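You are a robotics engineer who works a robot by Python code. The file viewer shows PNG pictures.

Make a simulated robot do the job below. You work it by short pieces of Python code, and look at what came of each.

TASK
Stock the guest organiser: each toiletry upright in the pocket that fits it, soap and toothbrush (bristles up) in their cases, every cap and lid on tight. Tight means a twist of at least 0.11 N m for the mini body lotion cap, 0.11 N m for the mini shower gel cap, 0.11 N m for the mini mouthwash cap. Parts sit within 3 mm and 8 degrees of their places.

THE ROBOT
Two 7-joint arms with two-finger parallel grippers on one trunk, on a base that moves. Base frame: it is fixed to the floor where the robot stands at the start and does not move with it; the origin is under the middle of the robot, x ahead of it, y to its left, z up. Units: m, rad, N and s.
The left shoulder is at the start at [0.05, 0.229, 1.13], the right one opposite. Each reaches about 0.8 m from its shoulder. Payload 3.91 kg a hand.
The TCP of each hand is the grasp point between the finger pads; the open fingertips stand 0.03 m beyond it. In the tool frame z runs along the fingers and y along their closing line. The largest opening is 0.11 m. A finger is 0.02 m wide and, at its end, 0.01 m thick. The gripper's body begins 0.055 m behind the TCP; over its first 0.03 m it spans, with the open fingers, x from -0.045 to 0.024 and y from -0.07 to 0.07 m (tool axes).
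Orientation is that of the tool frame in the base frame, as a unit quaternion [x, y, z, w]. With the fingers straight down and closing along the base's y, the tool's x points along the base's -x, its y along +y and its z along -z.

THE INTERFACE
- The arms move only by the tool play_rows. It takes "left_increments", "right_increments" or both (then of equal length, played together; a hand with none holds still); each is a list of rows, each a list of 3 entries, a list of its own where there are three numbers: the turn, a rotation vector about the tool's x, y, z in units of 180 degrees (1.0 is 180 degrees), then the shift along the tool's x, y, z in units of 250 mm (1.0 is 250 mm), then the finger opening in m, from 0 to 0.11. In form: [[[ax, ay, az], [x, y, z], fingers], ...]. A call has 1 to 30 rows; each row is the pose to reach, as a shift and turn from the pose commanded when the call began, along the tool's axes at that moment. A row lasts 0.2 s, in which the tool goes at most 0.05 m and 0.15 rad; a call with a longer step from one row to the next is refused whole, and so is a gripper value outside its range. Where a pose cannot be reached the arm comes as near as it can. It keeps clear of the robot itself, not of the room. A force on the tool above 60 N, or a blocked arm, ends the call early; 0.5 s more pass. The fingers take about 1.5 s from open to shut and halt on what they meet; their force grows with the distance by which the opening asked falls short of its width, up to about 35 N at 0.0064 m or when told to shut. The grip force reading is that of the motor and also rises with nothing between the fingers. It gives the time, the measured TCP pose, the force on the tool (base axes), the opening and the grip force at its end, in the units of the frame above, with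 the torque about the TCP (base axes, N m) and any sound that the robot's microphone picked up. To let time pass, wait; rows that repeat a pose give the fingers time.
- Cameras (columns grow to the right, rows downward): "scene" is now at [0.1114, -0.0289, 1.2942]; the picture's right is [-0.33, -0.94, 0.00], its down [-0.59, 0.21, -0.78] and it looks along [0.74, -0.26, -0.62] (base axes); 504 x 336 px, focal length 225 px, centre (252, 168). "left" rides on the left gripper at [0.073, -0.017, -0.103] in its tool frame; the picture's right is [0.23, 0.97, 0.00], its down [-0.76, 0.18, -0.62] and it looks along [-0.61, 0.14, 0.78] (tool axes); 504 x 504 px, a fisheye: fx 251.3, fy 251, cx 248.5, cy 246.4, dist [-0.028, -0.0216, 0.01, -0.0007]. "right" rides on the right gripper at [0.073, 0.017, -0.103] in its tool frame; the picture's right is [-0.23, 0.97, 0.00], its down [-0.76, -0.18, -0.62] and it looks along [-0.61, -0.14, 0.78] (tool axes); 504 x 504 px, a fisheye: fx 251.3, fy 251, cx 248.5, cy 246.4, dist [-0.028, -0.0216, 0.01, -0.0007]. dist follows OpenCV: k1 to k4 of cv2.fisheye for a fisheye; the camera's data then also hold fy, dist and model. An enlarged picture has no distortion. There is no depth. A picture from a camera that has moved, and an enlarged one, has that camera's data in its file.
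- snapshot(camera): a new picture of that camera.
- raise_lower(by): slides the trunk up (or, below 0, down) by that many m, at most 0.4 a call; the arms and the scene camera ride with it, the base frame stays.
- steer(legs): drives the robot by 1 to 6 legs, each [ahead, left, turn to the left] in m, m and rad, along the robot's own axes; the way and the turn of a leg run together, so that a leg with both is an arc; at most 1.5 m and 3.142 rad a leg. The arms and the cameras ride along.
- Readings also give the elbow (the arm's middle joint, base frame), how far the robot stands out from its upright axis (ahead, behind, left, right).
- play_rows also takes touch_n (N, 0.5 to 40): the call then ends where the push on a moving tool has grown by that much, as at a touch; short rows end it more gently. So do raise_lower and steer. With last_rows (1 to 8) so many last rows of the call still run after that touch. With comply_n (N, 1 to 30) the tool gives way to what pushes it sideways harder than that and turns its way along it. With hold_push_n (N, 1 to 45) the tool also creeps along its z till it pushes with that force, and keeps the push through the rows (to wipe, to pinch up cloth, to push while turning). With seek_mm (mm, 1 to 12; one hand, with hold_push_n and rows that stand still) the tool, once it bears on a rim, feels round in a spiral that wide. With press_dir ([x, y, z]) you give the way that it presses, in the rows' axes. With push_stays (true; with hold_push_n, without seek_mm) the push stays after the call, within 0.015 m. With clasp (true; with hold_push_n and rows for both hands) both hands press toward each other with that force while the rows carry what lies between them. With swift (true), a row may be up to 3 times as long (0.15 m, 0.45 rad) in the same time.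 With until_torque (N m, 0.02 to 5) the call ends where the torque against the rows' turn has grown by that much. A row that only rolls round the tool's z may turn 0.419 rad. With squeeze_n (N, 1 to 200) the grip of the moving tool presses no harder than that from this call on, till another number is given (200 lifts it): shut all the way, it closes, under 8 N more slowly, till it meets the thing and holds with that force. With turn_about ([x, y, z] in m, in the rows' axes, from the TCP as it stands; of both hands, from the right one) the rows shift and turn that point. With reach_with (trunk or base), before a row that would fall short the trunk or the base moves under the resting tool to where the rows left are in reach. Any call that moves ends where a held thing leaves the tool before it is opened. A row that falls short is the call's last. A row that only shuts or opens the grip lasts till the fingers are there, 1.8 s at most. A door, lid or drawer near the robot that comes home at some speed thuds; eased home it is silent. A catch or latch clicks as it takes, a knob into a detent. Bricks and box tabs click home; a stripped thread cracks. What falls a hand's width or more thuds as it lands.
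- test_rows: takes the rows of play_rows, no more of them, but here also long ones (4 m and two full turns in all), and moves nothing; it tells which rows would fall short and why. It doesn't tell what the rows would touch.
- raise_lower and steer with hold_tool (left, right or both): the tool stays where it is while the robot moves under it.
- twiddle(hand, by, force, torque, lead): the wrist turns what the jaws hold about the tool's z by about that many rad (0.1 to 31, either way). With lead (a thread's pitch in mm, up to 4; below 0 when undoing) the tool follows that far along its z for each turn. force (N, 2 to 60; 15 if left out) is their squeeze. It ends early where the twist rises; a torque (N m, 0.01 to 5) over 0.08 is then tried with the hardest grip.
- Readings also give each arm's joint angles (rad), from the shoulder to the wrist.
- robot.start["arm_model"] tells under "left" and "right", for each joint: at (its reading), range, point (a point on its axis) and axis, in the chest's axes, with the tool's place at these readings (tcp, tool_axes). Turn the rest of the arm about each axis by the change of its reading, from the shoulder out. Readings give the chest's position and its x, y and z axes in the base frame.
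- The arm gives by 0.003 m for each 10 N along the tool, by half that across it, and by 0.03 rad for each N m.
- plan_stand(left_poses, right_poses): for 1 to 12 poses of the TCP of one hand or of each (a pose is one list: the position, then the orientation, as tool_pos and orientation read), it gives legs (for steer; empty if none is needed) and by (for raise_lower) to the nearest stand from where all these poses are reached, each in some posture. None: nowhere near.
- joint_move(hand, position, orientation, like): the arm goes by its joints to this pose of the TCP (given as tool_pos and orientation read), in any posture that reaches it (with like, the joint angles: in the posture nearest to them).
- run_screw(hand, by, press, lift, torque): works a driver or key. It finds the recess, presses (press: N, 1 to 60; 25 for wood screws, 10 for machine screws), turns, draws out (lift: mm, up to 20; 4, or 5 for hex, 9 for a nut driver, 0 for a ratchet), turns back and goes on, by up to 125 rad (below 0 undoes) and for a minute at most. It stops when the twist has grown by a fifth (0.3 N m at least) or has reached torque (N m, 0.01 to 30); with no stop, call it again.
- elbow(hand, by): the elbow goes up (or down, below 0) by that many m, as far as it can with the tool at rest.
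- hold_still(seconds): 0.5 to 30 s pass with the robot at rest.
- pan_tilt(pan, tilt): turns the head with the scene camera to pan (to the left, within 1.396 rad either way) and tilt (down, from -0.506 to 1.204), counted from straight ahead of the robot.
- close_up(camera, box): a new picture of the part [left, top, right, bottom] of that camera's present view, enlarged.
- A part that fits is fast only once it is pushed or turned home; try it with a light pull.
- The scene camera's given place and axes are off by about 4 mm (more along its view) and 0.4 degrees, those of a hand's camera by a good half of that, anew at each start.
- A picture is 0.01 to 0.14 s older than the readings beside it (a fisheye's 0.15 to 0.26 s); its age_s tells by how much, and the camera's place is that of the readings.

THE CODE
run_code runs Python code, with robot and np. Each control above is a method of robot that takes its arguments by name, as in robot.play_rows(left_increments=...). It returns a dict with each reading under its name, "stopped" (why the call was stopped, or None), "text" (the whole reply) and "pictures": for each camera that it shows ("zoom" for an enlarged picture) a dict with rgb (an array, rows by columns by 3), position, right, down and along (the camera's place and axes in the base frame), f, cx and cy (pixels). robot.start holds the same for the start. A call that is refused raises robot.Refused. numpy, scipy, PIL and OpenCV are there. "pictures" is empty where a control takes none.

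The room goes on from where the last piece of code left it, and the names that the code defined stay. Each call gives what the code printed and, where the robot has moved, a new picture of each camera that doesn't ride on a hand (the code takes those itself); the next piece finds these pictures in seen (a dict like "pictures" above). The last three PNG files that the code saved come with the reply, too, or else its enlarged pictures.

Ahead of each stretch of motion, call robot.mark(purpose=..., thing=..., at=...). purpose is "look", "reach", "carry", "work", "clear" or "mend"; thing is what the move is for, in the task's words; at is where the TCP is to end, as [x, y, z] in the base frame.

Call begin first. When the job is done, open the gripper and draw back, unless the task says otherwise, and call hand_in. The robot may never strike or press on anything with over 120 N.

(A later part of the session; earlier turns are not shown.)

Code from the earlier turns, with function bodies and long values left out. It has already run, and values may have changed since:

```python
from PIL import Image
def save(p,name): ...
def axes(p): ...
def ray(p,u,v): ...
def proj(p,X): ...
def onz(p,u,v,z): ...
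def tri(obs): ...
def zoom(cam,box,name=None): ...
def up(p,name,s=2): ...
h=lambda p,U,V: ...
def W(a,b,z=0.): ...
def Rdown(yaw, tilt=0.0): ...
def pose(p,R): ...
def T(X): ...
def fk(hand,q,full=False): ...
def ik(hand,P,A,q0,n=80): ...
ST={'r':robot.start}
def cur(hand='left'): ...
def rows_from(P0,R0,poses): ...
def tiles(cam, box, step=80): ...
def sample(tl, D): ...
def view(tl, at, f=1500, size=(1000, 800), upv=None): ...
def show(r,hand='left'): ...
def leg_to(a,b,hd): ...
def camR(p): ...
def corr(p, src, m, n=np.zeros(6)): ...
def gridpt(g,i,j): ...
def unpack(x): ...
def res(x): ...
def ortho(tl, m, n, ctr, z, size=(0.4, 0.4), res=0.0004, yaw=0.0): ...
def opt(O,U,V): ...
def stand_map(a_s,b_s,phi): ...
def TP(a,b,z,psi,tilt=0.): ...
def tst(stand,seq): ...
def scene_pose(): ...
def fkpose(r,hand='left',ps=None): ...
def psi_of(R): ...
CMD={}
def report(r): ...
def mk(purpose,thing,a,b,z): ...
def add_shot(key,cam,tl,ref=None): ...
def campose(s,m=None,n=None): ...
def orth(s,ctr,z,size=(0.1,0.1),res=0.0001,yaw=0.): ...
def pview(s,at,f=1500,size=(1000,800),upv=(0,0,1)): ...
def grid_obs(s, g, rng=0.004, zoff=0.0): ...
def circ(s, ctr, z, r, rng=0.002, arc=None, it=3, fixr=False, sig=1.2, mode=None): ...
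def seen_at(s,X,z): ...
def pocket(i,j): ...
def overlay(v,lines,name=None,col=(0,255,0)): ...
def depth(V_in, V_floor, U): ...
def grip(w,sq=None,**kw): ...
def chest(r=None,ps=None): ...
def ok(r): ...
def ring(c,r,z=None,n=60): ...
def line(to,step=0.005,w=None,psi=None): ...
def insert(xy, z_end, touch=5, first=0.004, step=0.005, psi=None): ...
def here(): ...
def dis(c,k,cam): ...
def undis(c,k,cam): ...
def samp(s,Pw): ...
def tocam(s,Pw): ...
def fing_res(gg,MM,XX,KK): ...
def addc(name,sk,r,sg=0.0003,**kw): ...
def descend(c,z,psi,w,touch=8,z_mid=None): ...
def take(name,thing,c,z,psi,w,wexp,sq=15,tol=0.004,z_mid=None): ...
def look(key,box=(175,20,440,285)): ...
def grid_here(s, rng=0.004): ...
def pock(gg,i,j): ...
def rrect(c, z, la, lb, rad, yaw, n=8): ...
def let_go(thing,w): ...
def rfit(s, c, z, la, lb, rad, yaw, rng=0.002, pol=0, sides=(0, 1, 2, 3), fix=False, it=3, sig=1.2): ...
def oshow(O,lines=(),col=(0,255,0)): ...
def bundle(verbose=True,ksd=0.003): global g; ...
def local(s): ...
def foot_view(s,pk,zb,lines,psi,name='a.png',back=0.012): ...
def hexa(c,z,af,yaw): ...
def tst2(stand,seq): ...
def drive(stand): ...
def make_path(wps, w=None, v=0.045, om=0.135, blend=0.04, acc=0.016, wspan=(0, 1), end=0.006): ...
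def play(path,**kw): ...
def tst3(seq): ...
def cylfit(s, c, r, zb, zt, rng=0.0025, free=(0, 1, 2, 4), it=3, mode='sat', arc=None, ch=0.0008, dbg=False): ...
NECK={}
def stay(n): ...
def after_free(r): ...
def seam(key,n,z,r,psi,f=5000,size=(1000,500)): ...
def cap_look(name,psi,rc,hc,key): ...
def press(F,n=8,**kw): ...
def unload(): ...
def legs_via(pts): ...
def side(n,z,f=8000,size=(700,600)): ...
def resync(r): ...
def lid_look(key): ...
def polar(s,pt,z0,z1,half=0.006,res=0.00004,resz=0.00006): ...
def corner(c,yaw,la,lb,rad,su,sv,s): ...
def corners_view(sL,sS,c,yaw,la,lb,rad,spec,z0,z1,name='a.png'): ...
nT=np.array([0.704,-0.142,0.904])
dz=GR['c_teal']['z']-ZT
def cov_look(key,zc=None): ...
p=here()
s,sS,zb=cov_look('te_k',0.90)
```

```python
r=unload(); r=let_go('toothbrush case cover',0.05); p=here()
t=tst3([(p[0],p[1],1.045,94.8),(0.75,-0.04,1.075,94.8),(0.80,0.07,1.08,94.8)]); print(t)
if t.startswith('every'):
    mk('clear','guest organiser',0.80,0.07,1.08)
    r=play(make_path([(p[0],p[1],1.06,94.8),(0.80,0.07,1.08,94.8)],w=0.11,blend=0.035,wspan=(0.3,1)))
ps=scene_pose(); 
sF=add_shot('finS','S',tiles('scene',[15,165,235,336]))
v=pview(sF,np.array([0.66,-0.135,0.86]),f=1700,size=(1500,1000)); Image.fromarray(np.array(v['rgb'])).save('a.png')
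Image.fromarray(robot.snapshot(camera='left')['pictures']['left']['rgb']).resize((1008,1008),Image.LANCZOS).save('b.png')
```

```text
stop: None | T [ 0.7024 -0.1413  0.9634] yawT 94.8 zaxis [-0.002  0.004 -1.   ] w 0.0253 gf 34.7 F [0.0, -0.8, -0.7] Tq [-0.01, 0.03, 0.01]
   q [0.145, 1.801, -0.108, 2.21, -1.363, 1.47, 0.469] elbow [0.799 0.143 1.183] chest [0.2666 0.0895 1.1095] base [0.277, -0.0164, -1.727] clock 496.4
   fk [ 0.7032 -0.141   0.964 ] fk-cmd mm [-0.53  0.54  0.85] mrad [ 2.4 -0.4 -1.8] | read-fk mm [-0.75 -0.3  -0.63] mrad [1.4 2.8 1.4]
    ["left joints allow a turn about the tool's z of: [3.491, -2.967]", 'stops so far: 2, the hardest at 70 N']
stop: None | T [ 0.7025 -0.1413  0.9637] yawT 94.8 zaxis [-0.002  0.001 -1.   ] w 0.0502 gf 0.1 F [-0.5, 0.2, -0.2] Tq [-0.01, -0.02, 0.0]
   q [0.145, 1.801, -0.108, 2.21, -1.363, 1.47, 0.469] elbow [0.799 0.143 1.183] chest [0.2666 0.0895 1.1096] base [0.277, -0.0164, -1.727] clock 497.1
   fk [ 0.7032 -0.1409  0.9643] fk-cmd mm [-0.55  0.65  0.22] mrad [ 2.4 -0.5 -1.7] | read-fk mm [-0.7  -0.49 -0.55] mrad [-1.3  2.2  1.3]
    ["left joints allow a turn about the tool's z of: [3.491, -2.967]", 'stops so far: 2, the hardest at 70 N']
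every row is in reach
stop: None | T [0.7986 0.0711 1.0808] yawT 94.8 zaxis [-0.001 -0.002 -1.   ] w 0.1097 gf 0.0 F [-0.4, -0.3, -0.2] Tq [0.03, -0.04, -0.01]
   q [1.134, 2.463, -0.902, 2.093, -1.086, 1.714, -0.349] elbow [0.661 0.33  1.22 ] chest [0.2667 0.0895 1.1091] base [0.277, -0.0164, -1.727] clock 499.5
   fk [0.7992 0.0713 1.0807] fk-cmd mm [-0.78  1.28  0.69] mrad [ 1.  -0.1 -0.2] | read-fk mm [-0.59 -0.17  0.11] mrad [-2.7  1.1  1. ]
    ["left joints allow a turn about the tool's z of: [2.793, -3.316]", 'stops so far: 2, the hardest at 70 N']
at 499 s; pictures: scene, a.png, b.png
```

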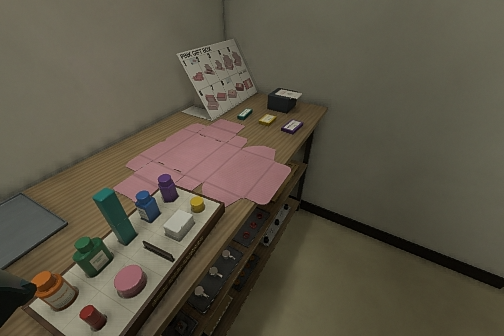

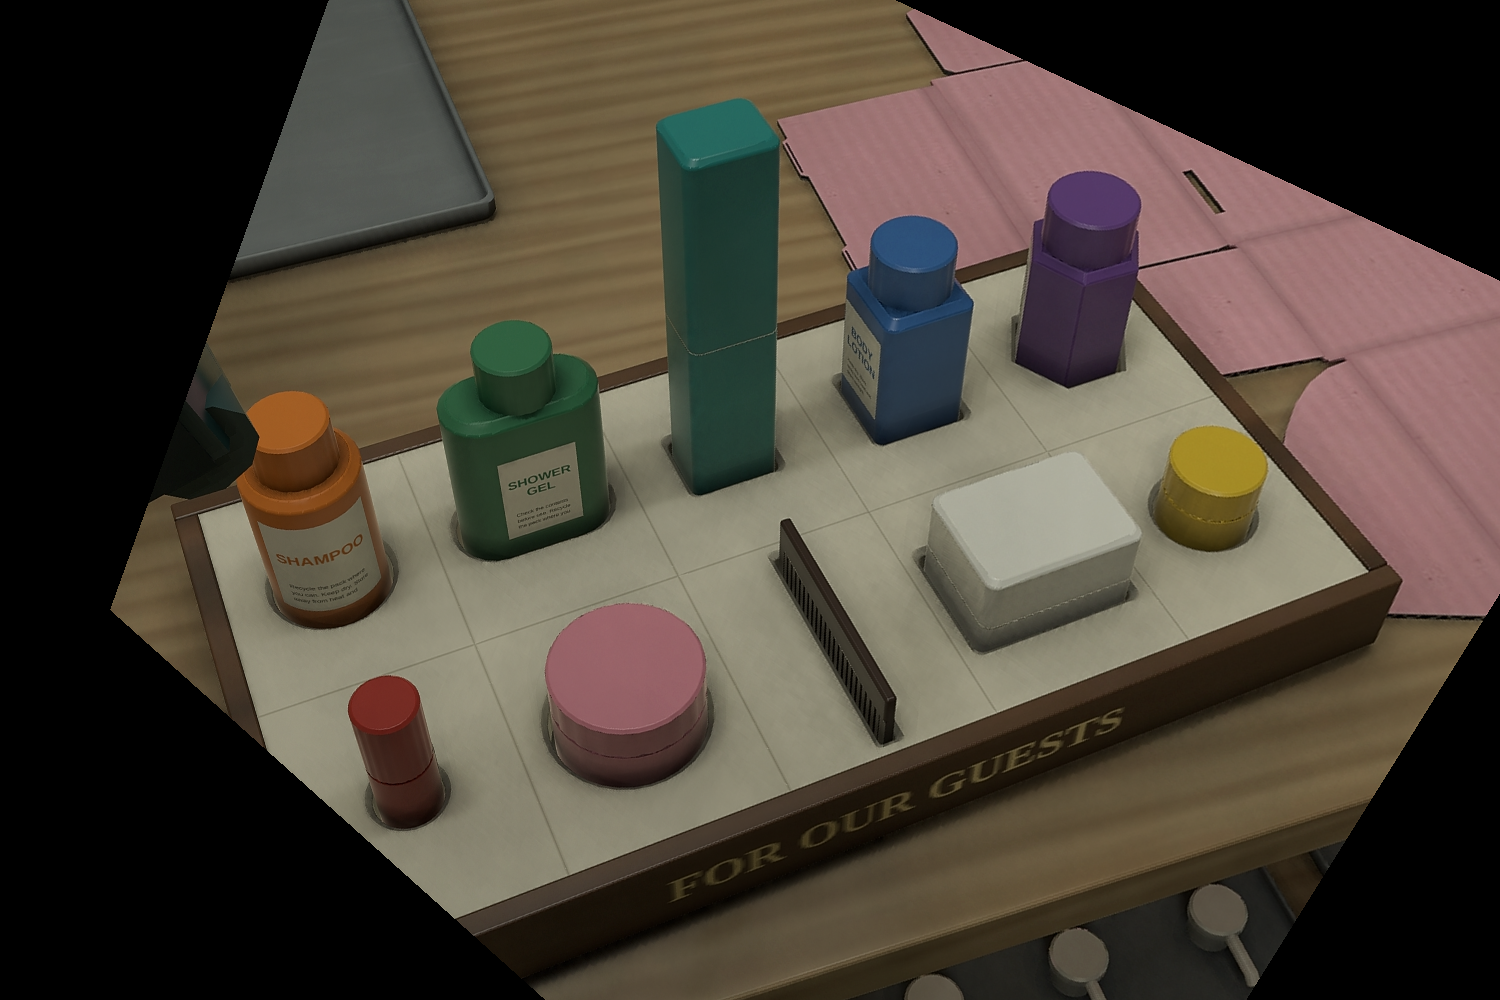

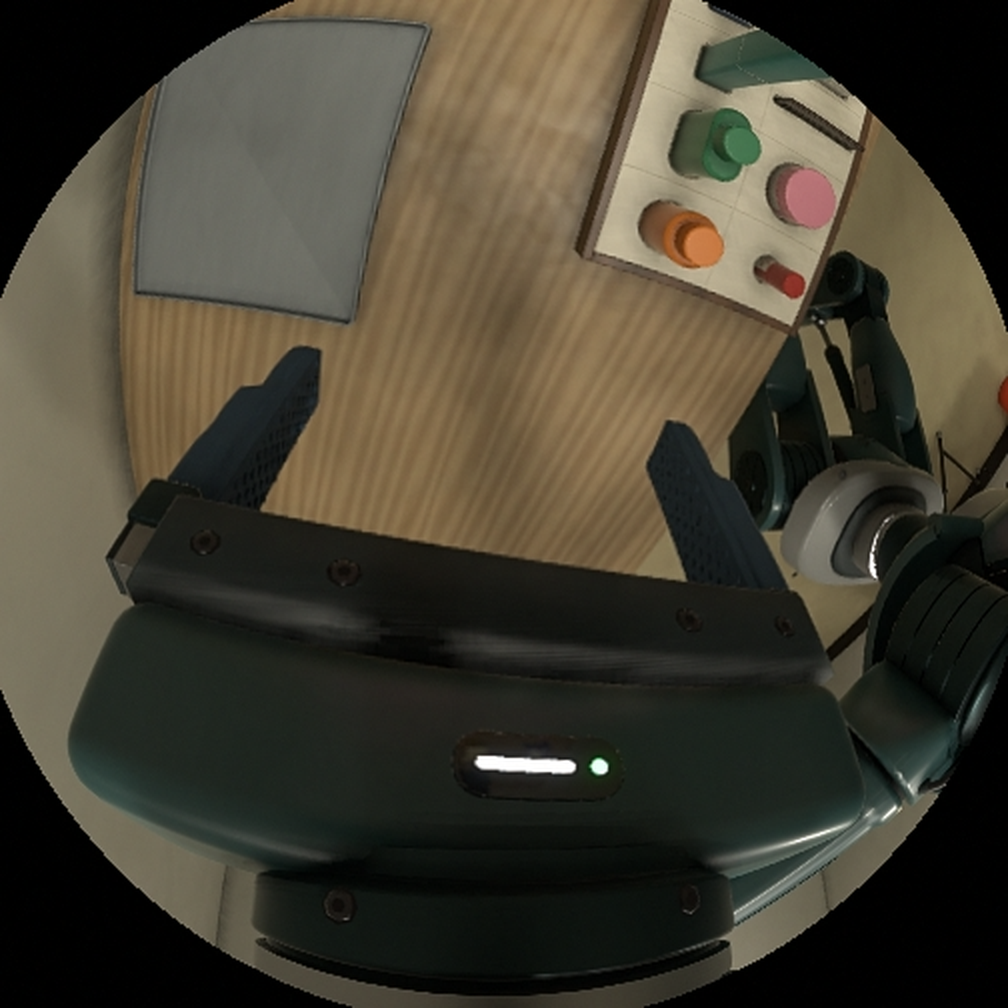

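```python
spots=[('red',NECK['red'],0.865),('orange',NECK['orange'],0.885),('pink',NECK['pink'],0.845),('green',NECK['green'],0.885),('blue',NECK['blue'],0.875),('purple',NECK['purple'],0.875),('yel',NECK['yel'],0.847),('comb',np.array([0.6145,-0.149]),0.845)]
ims=[np.array(pview(sF,np.r_[n[:2],z],f=4200,size=(400,520))['rgb']) for _,n,z in spots]
Image.fromarray(np.vstack([np.hstack(ims[:4]),np.hstack(ims[4:])])).save('a.png')
sL=look('finL',(300,0,440,160))
ims=[np.array(pview(sL,np.r_[n[:2],z],f=3600,size=(400,520))['rgb']) for _,n,z in spots[:4]]
Image.fromarray(np.hstack(ims)).save('b.png')
```

```text
at 499 s; pictures: a.png, b.png
```

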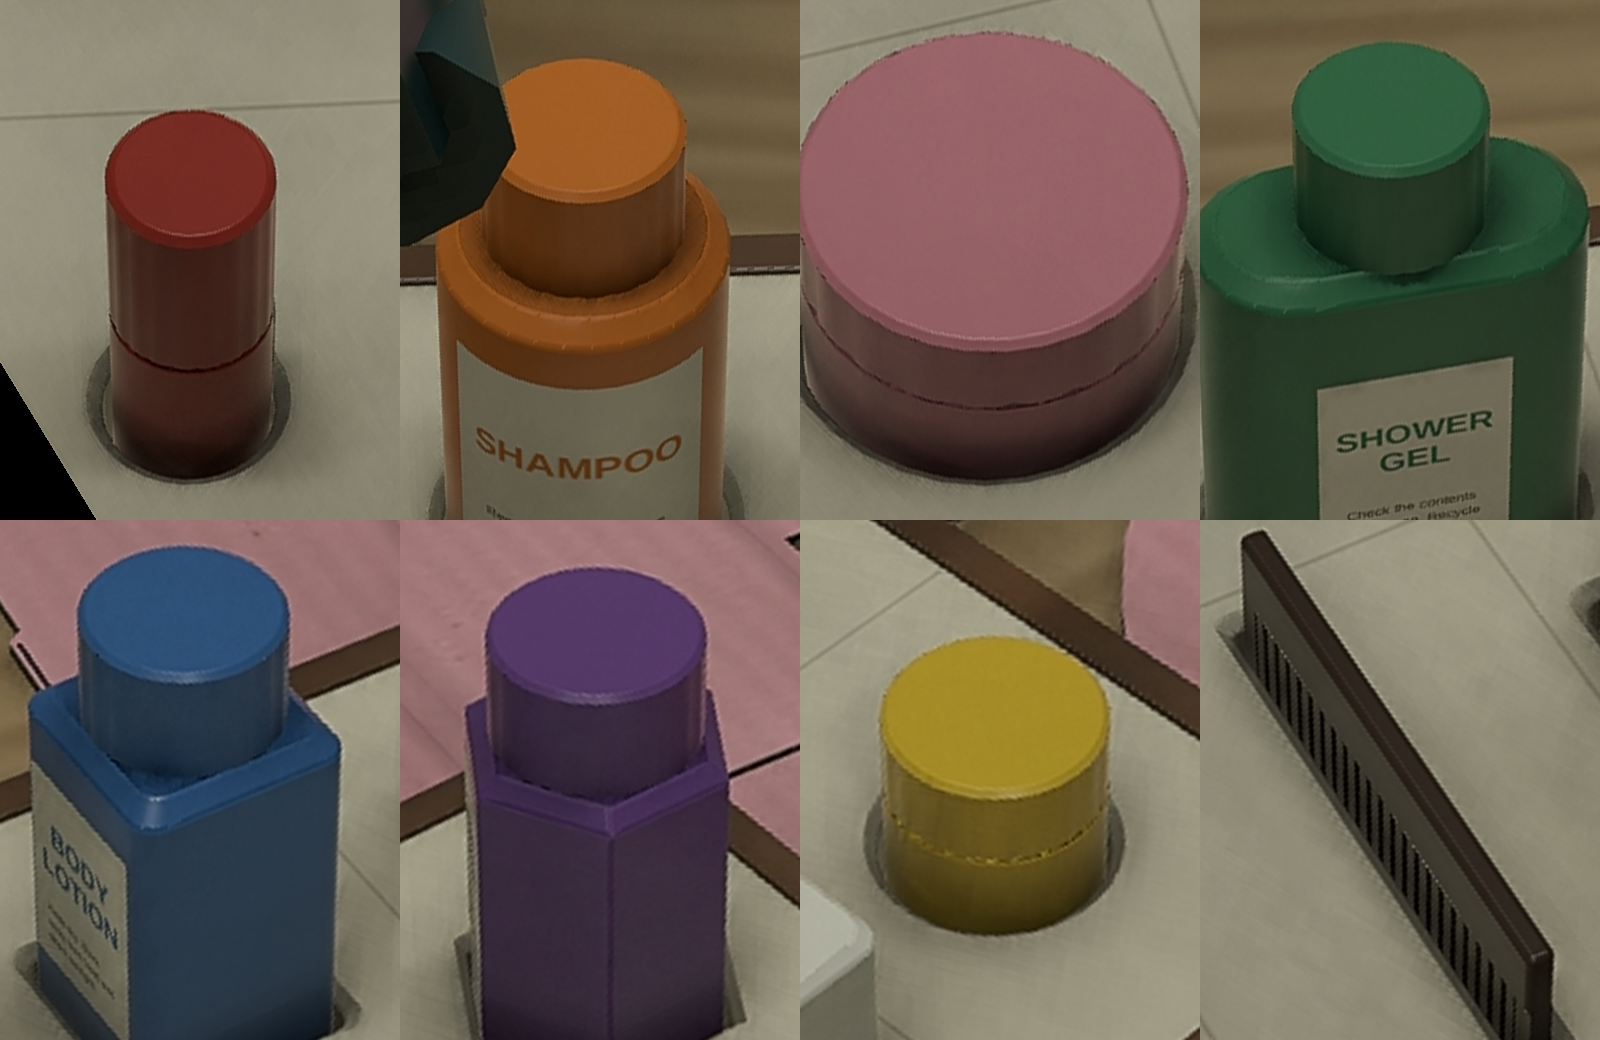

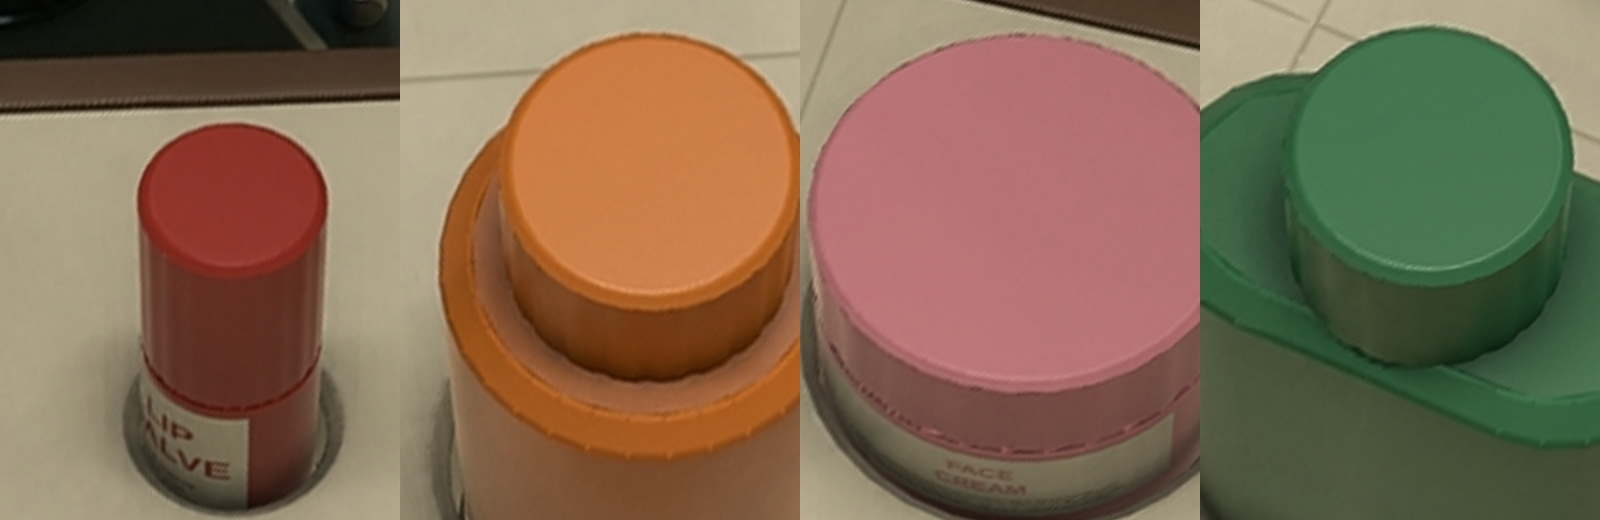

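Request:
hand_in()

```text
Handed in.
```

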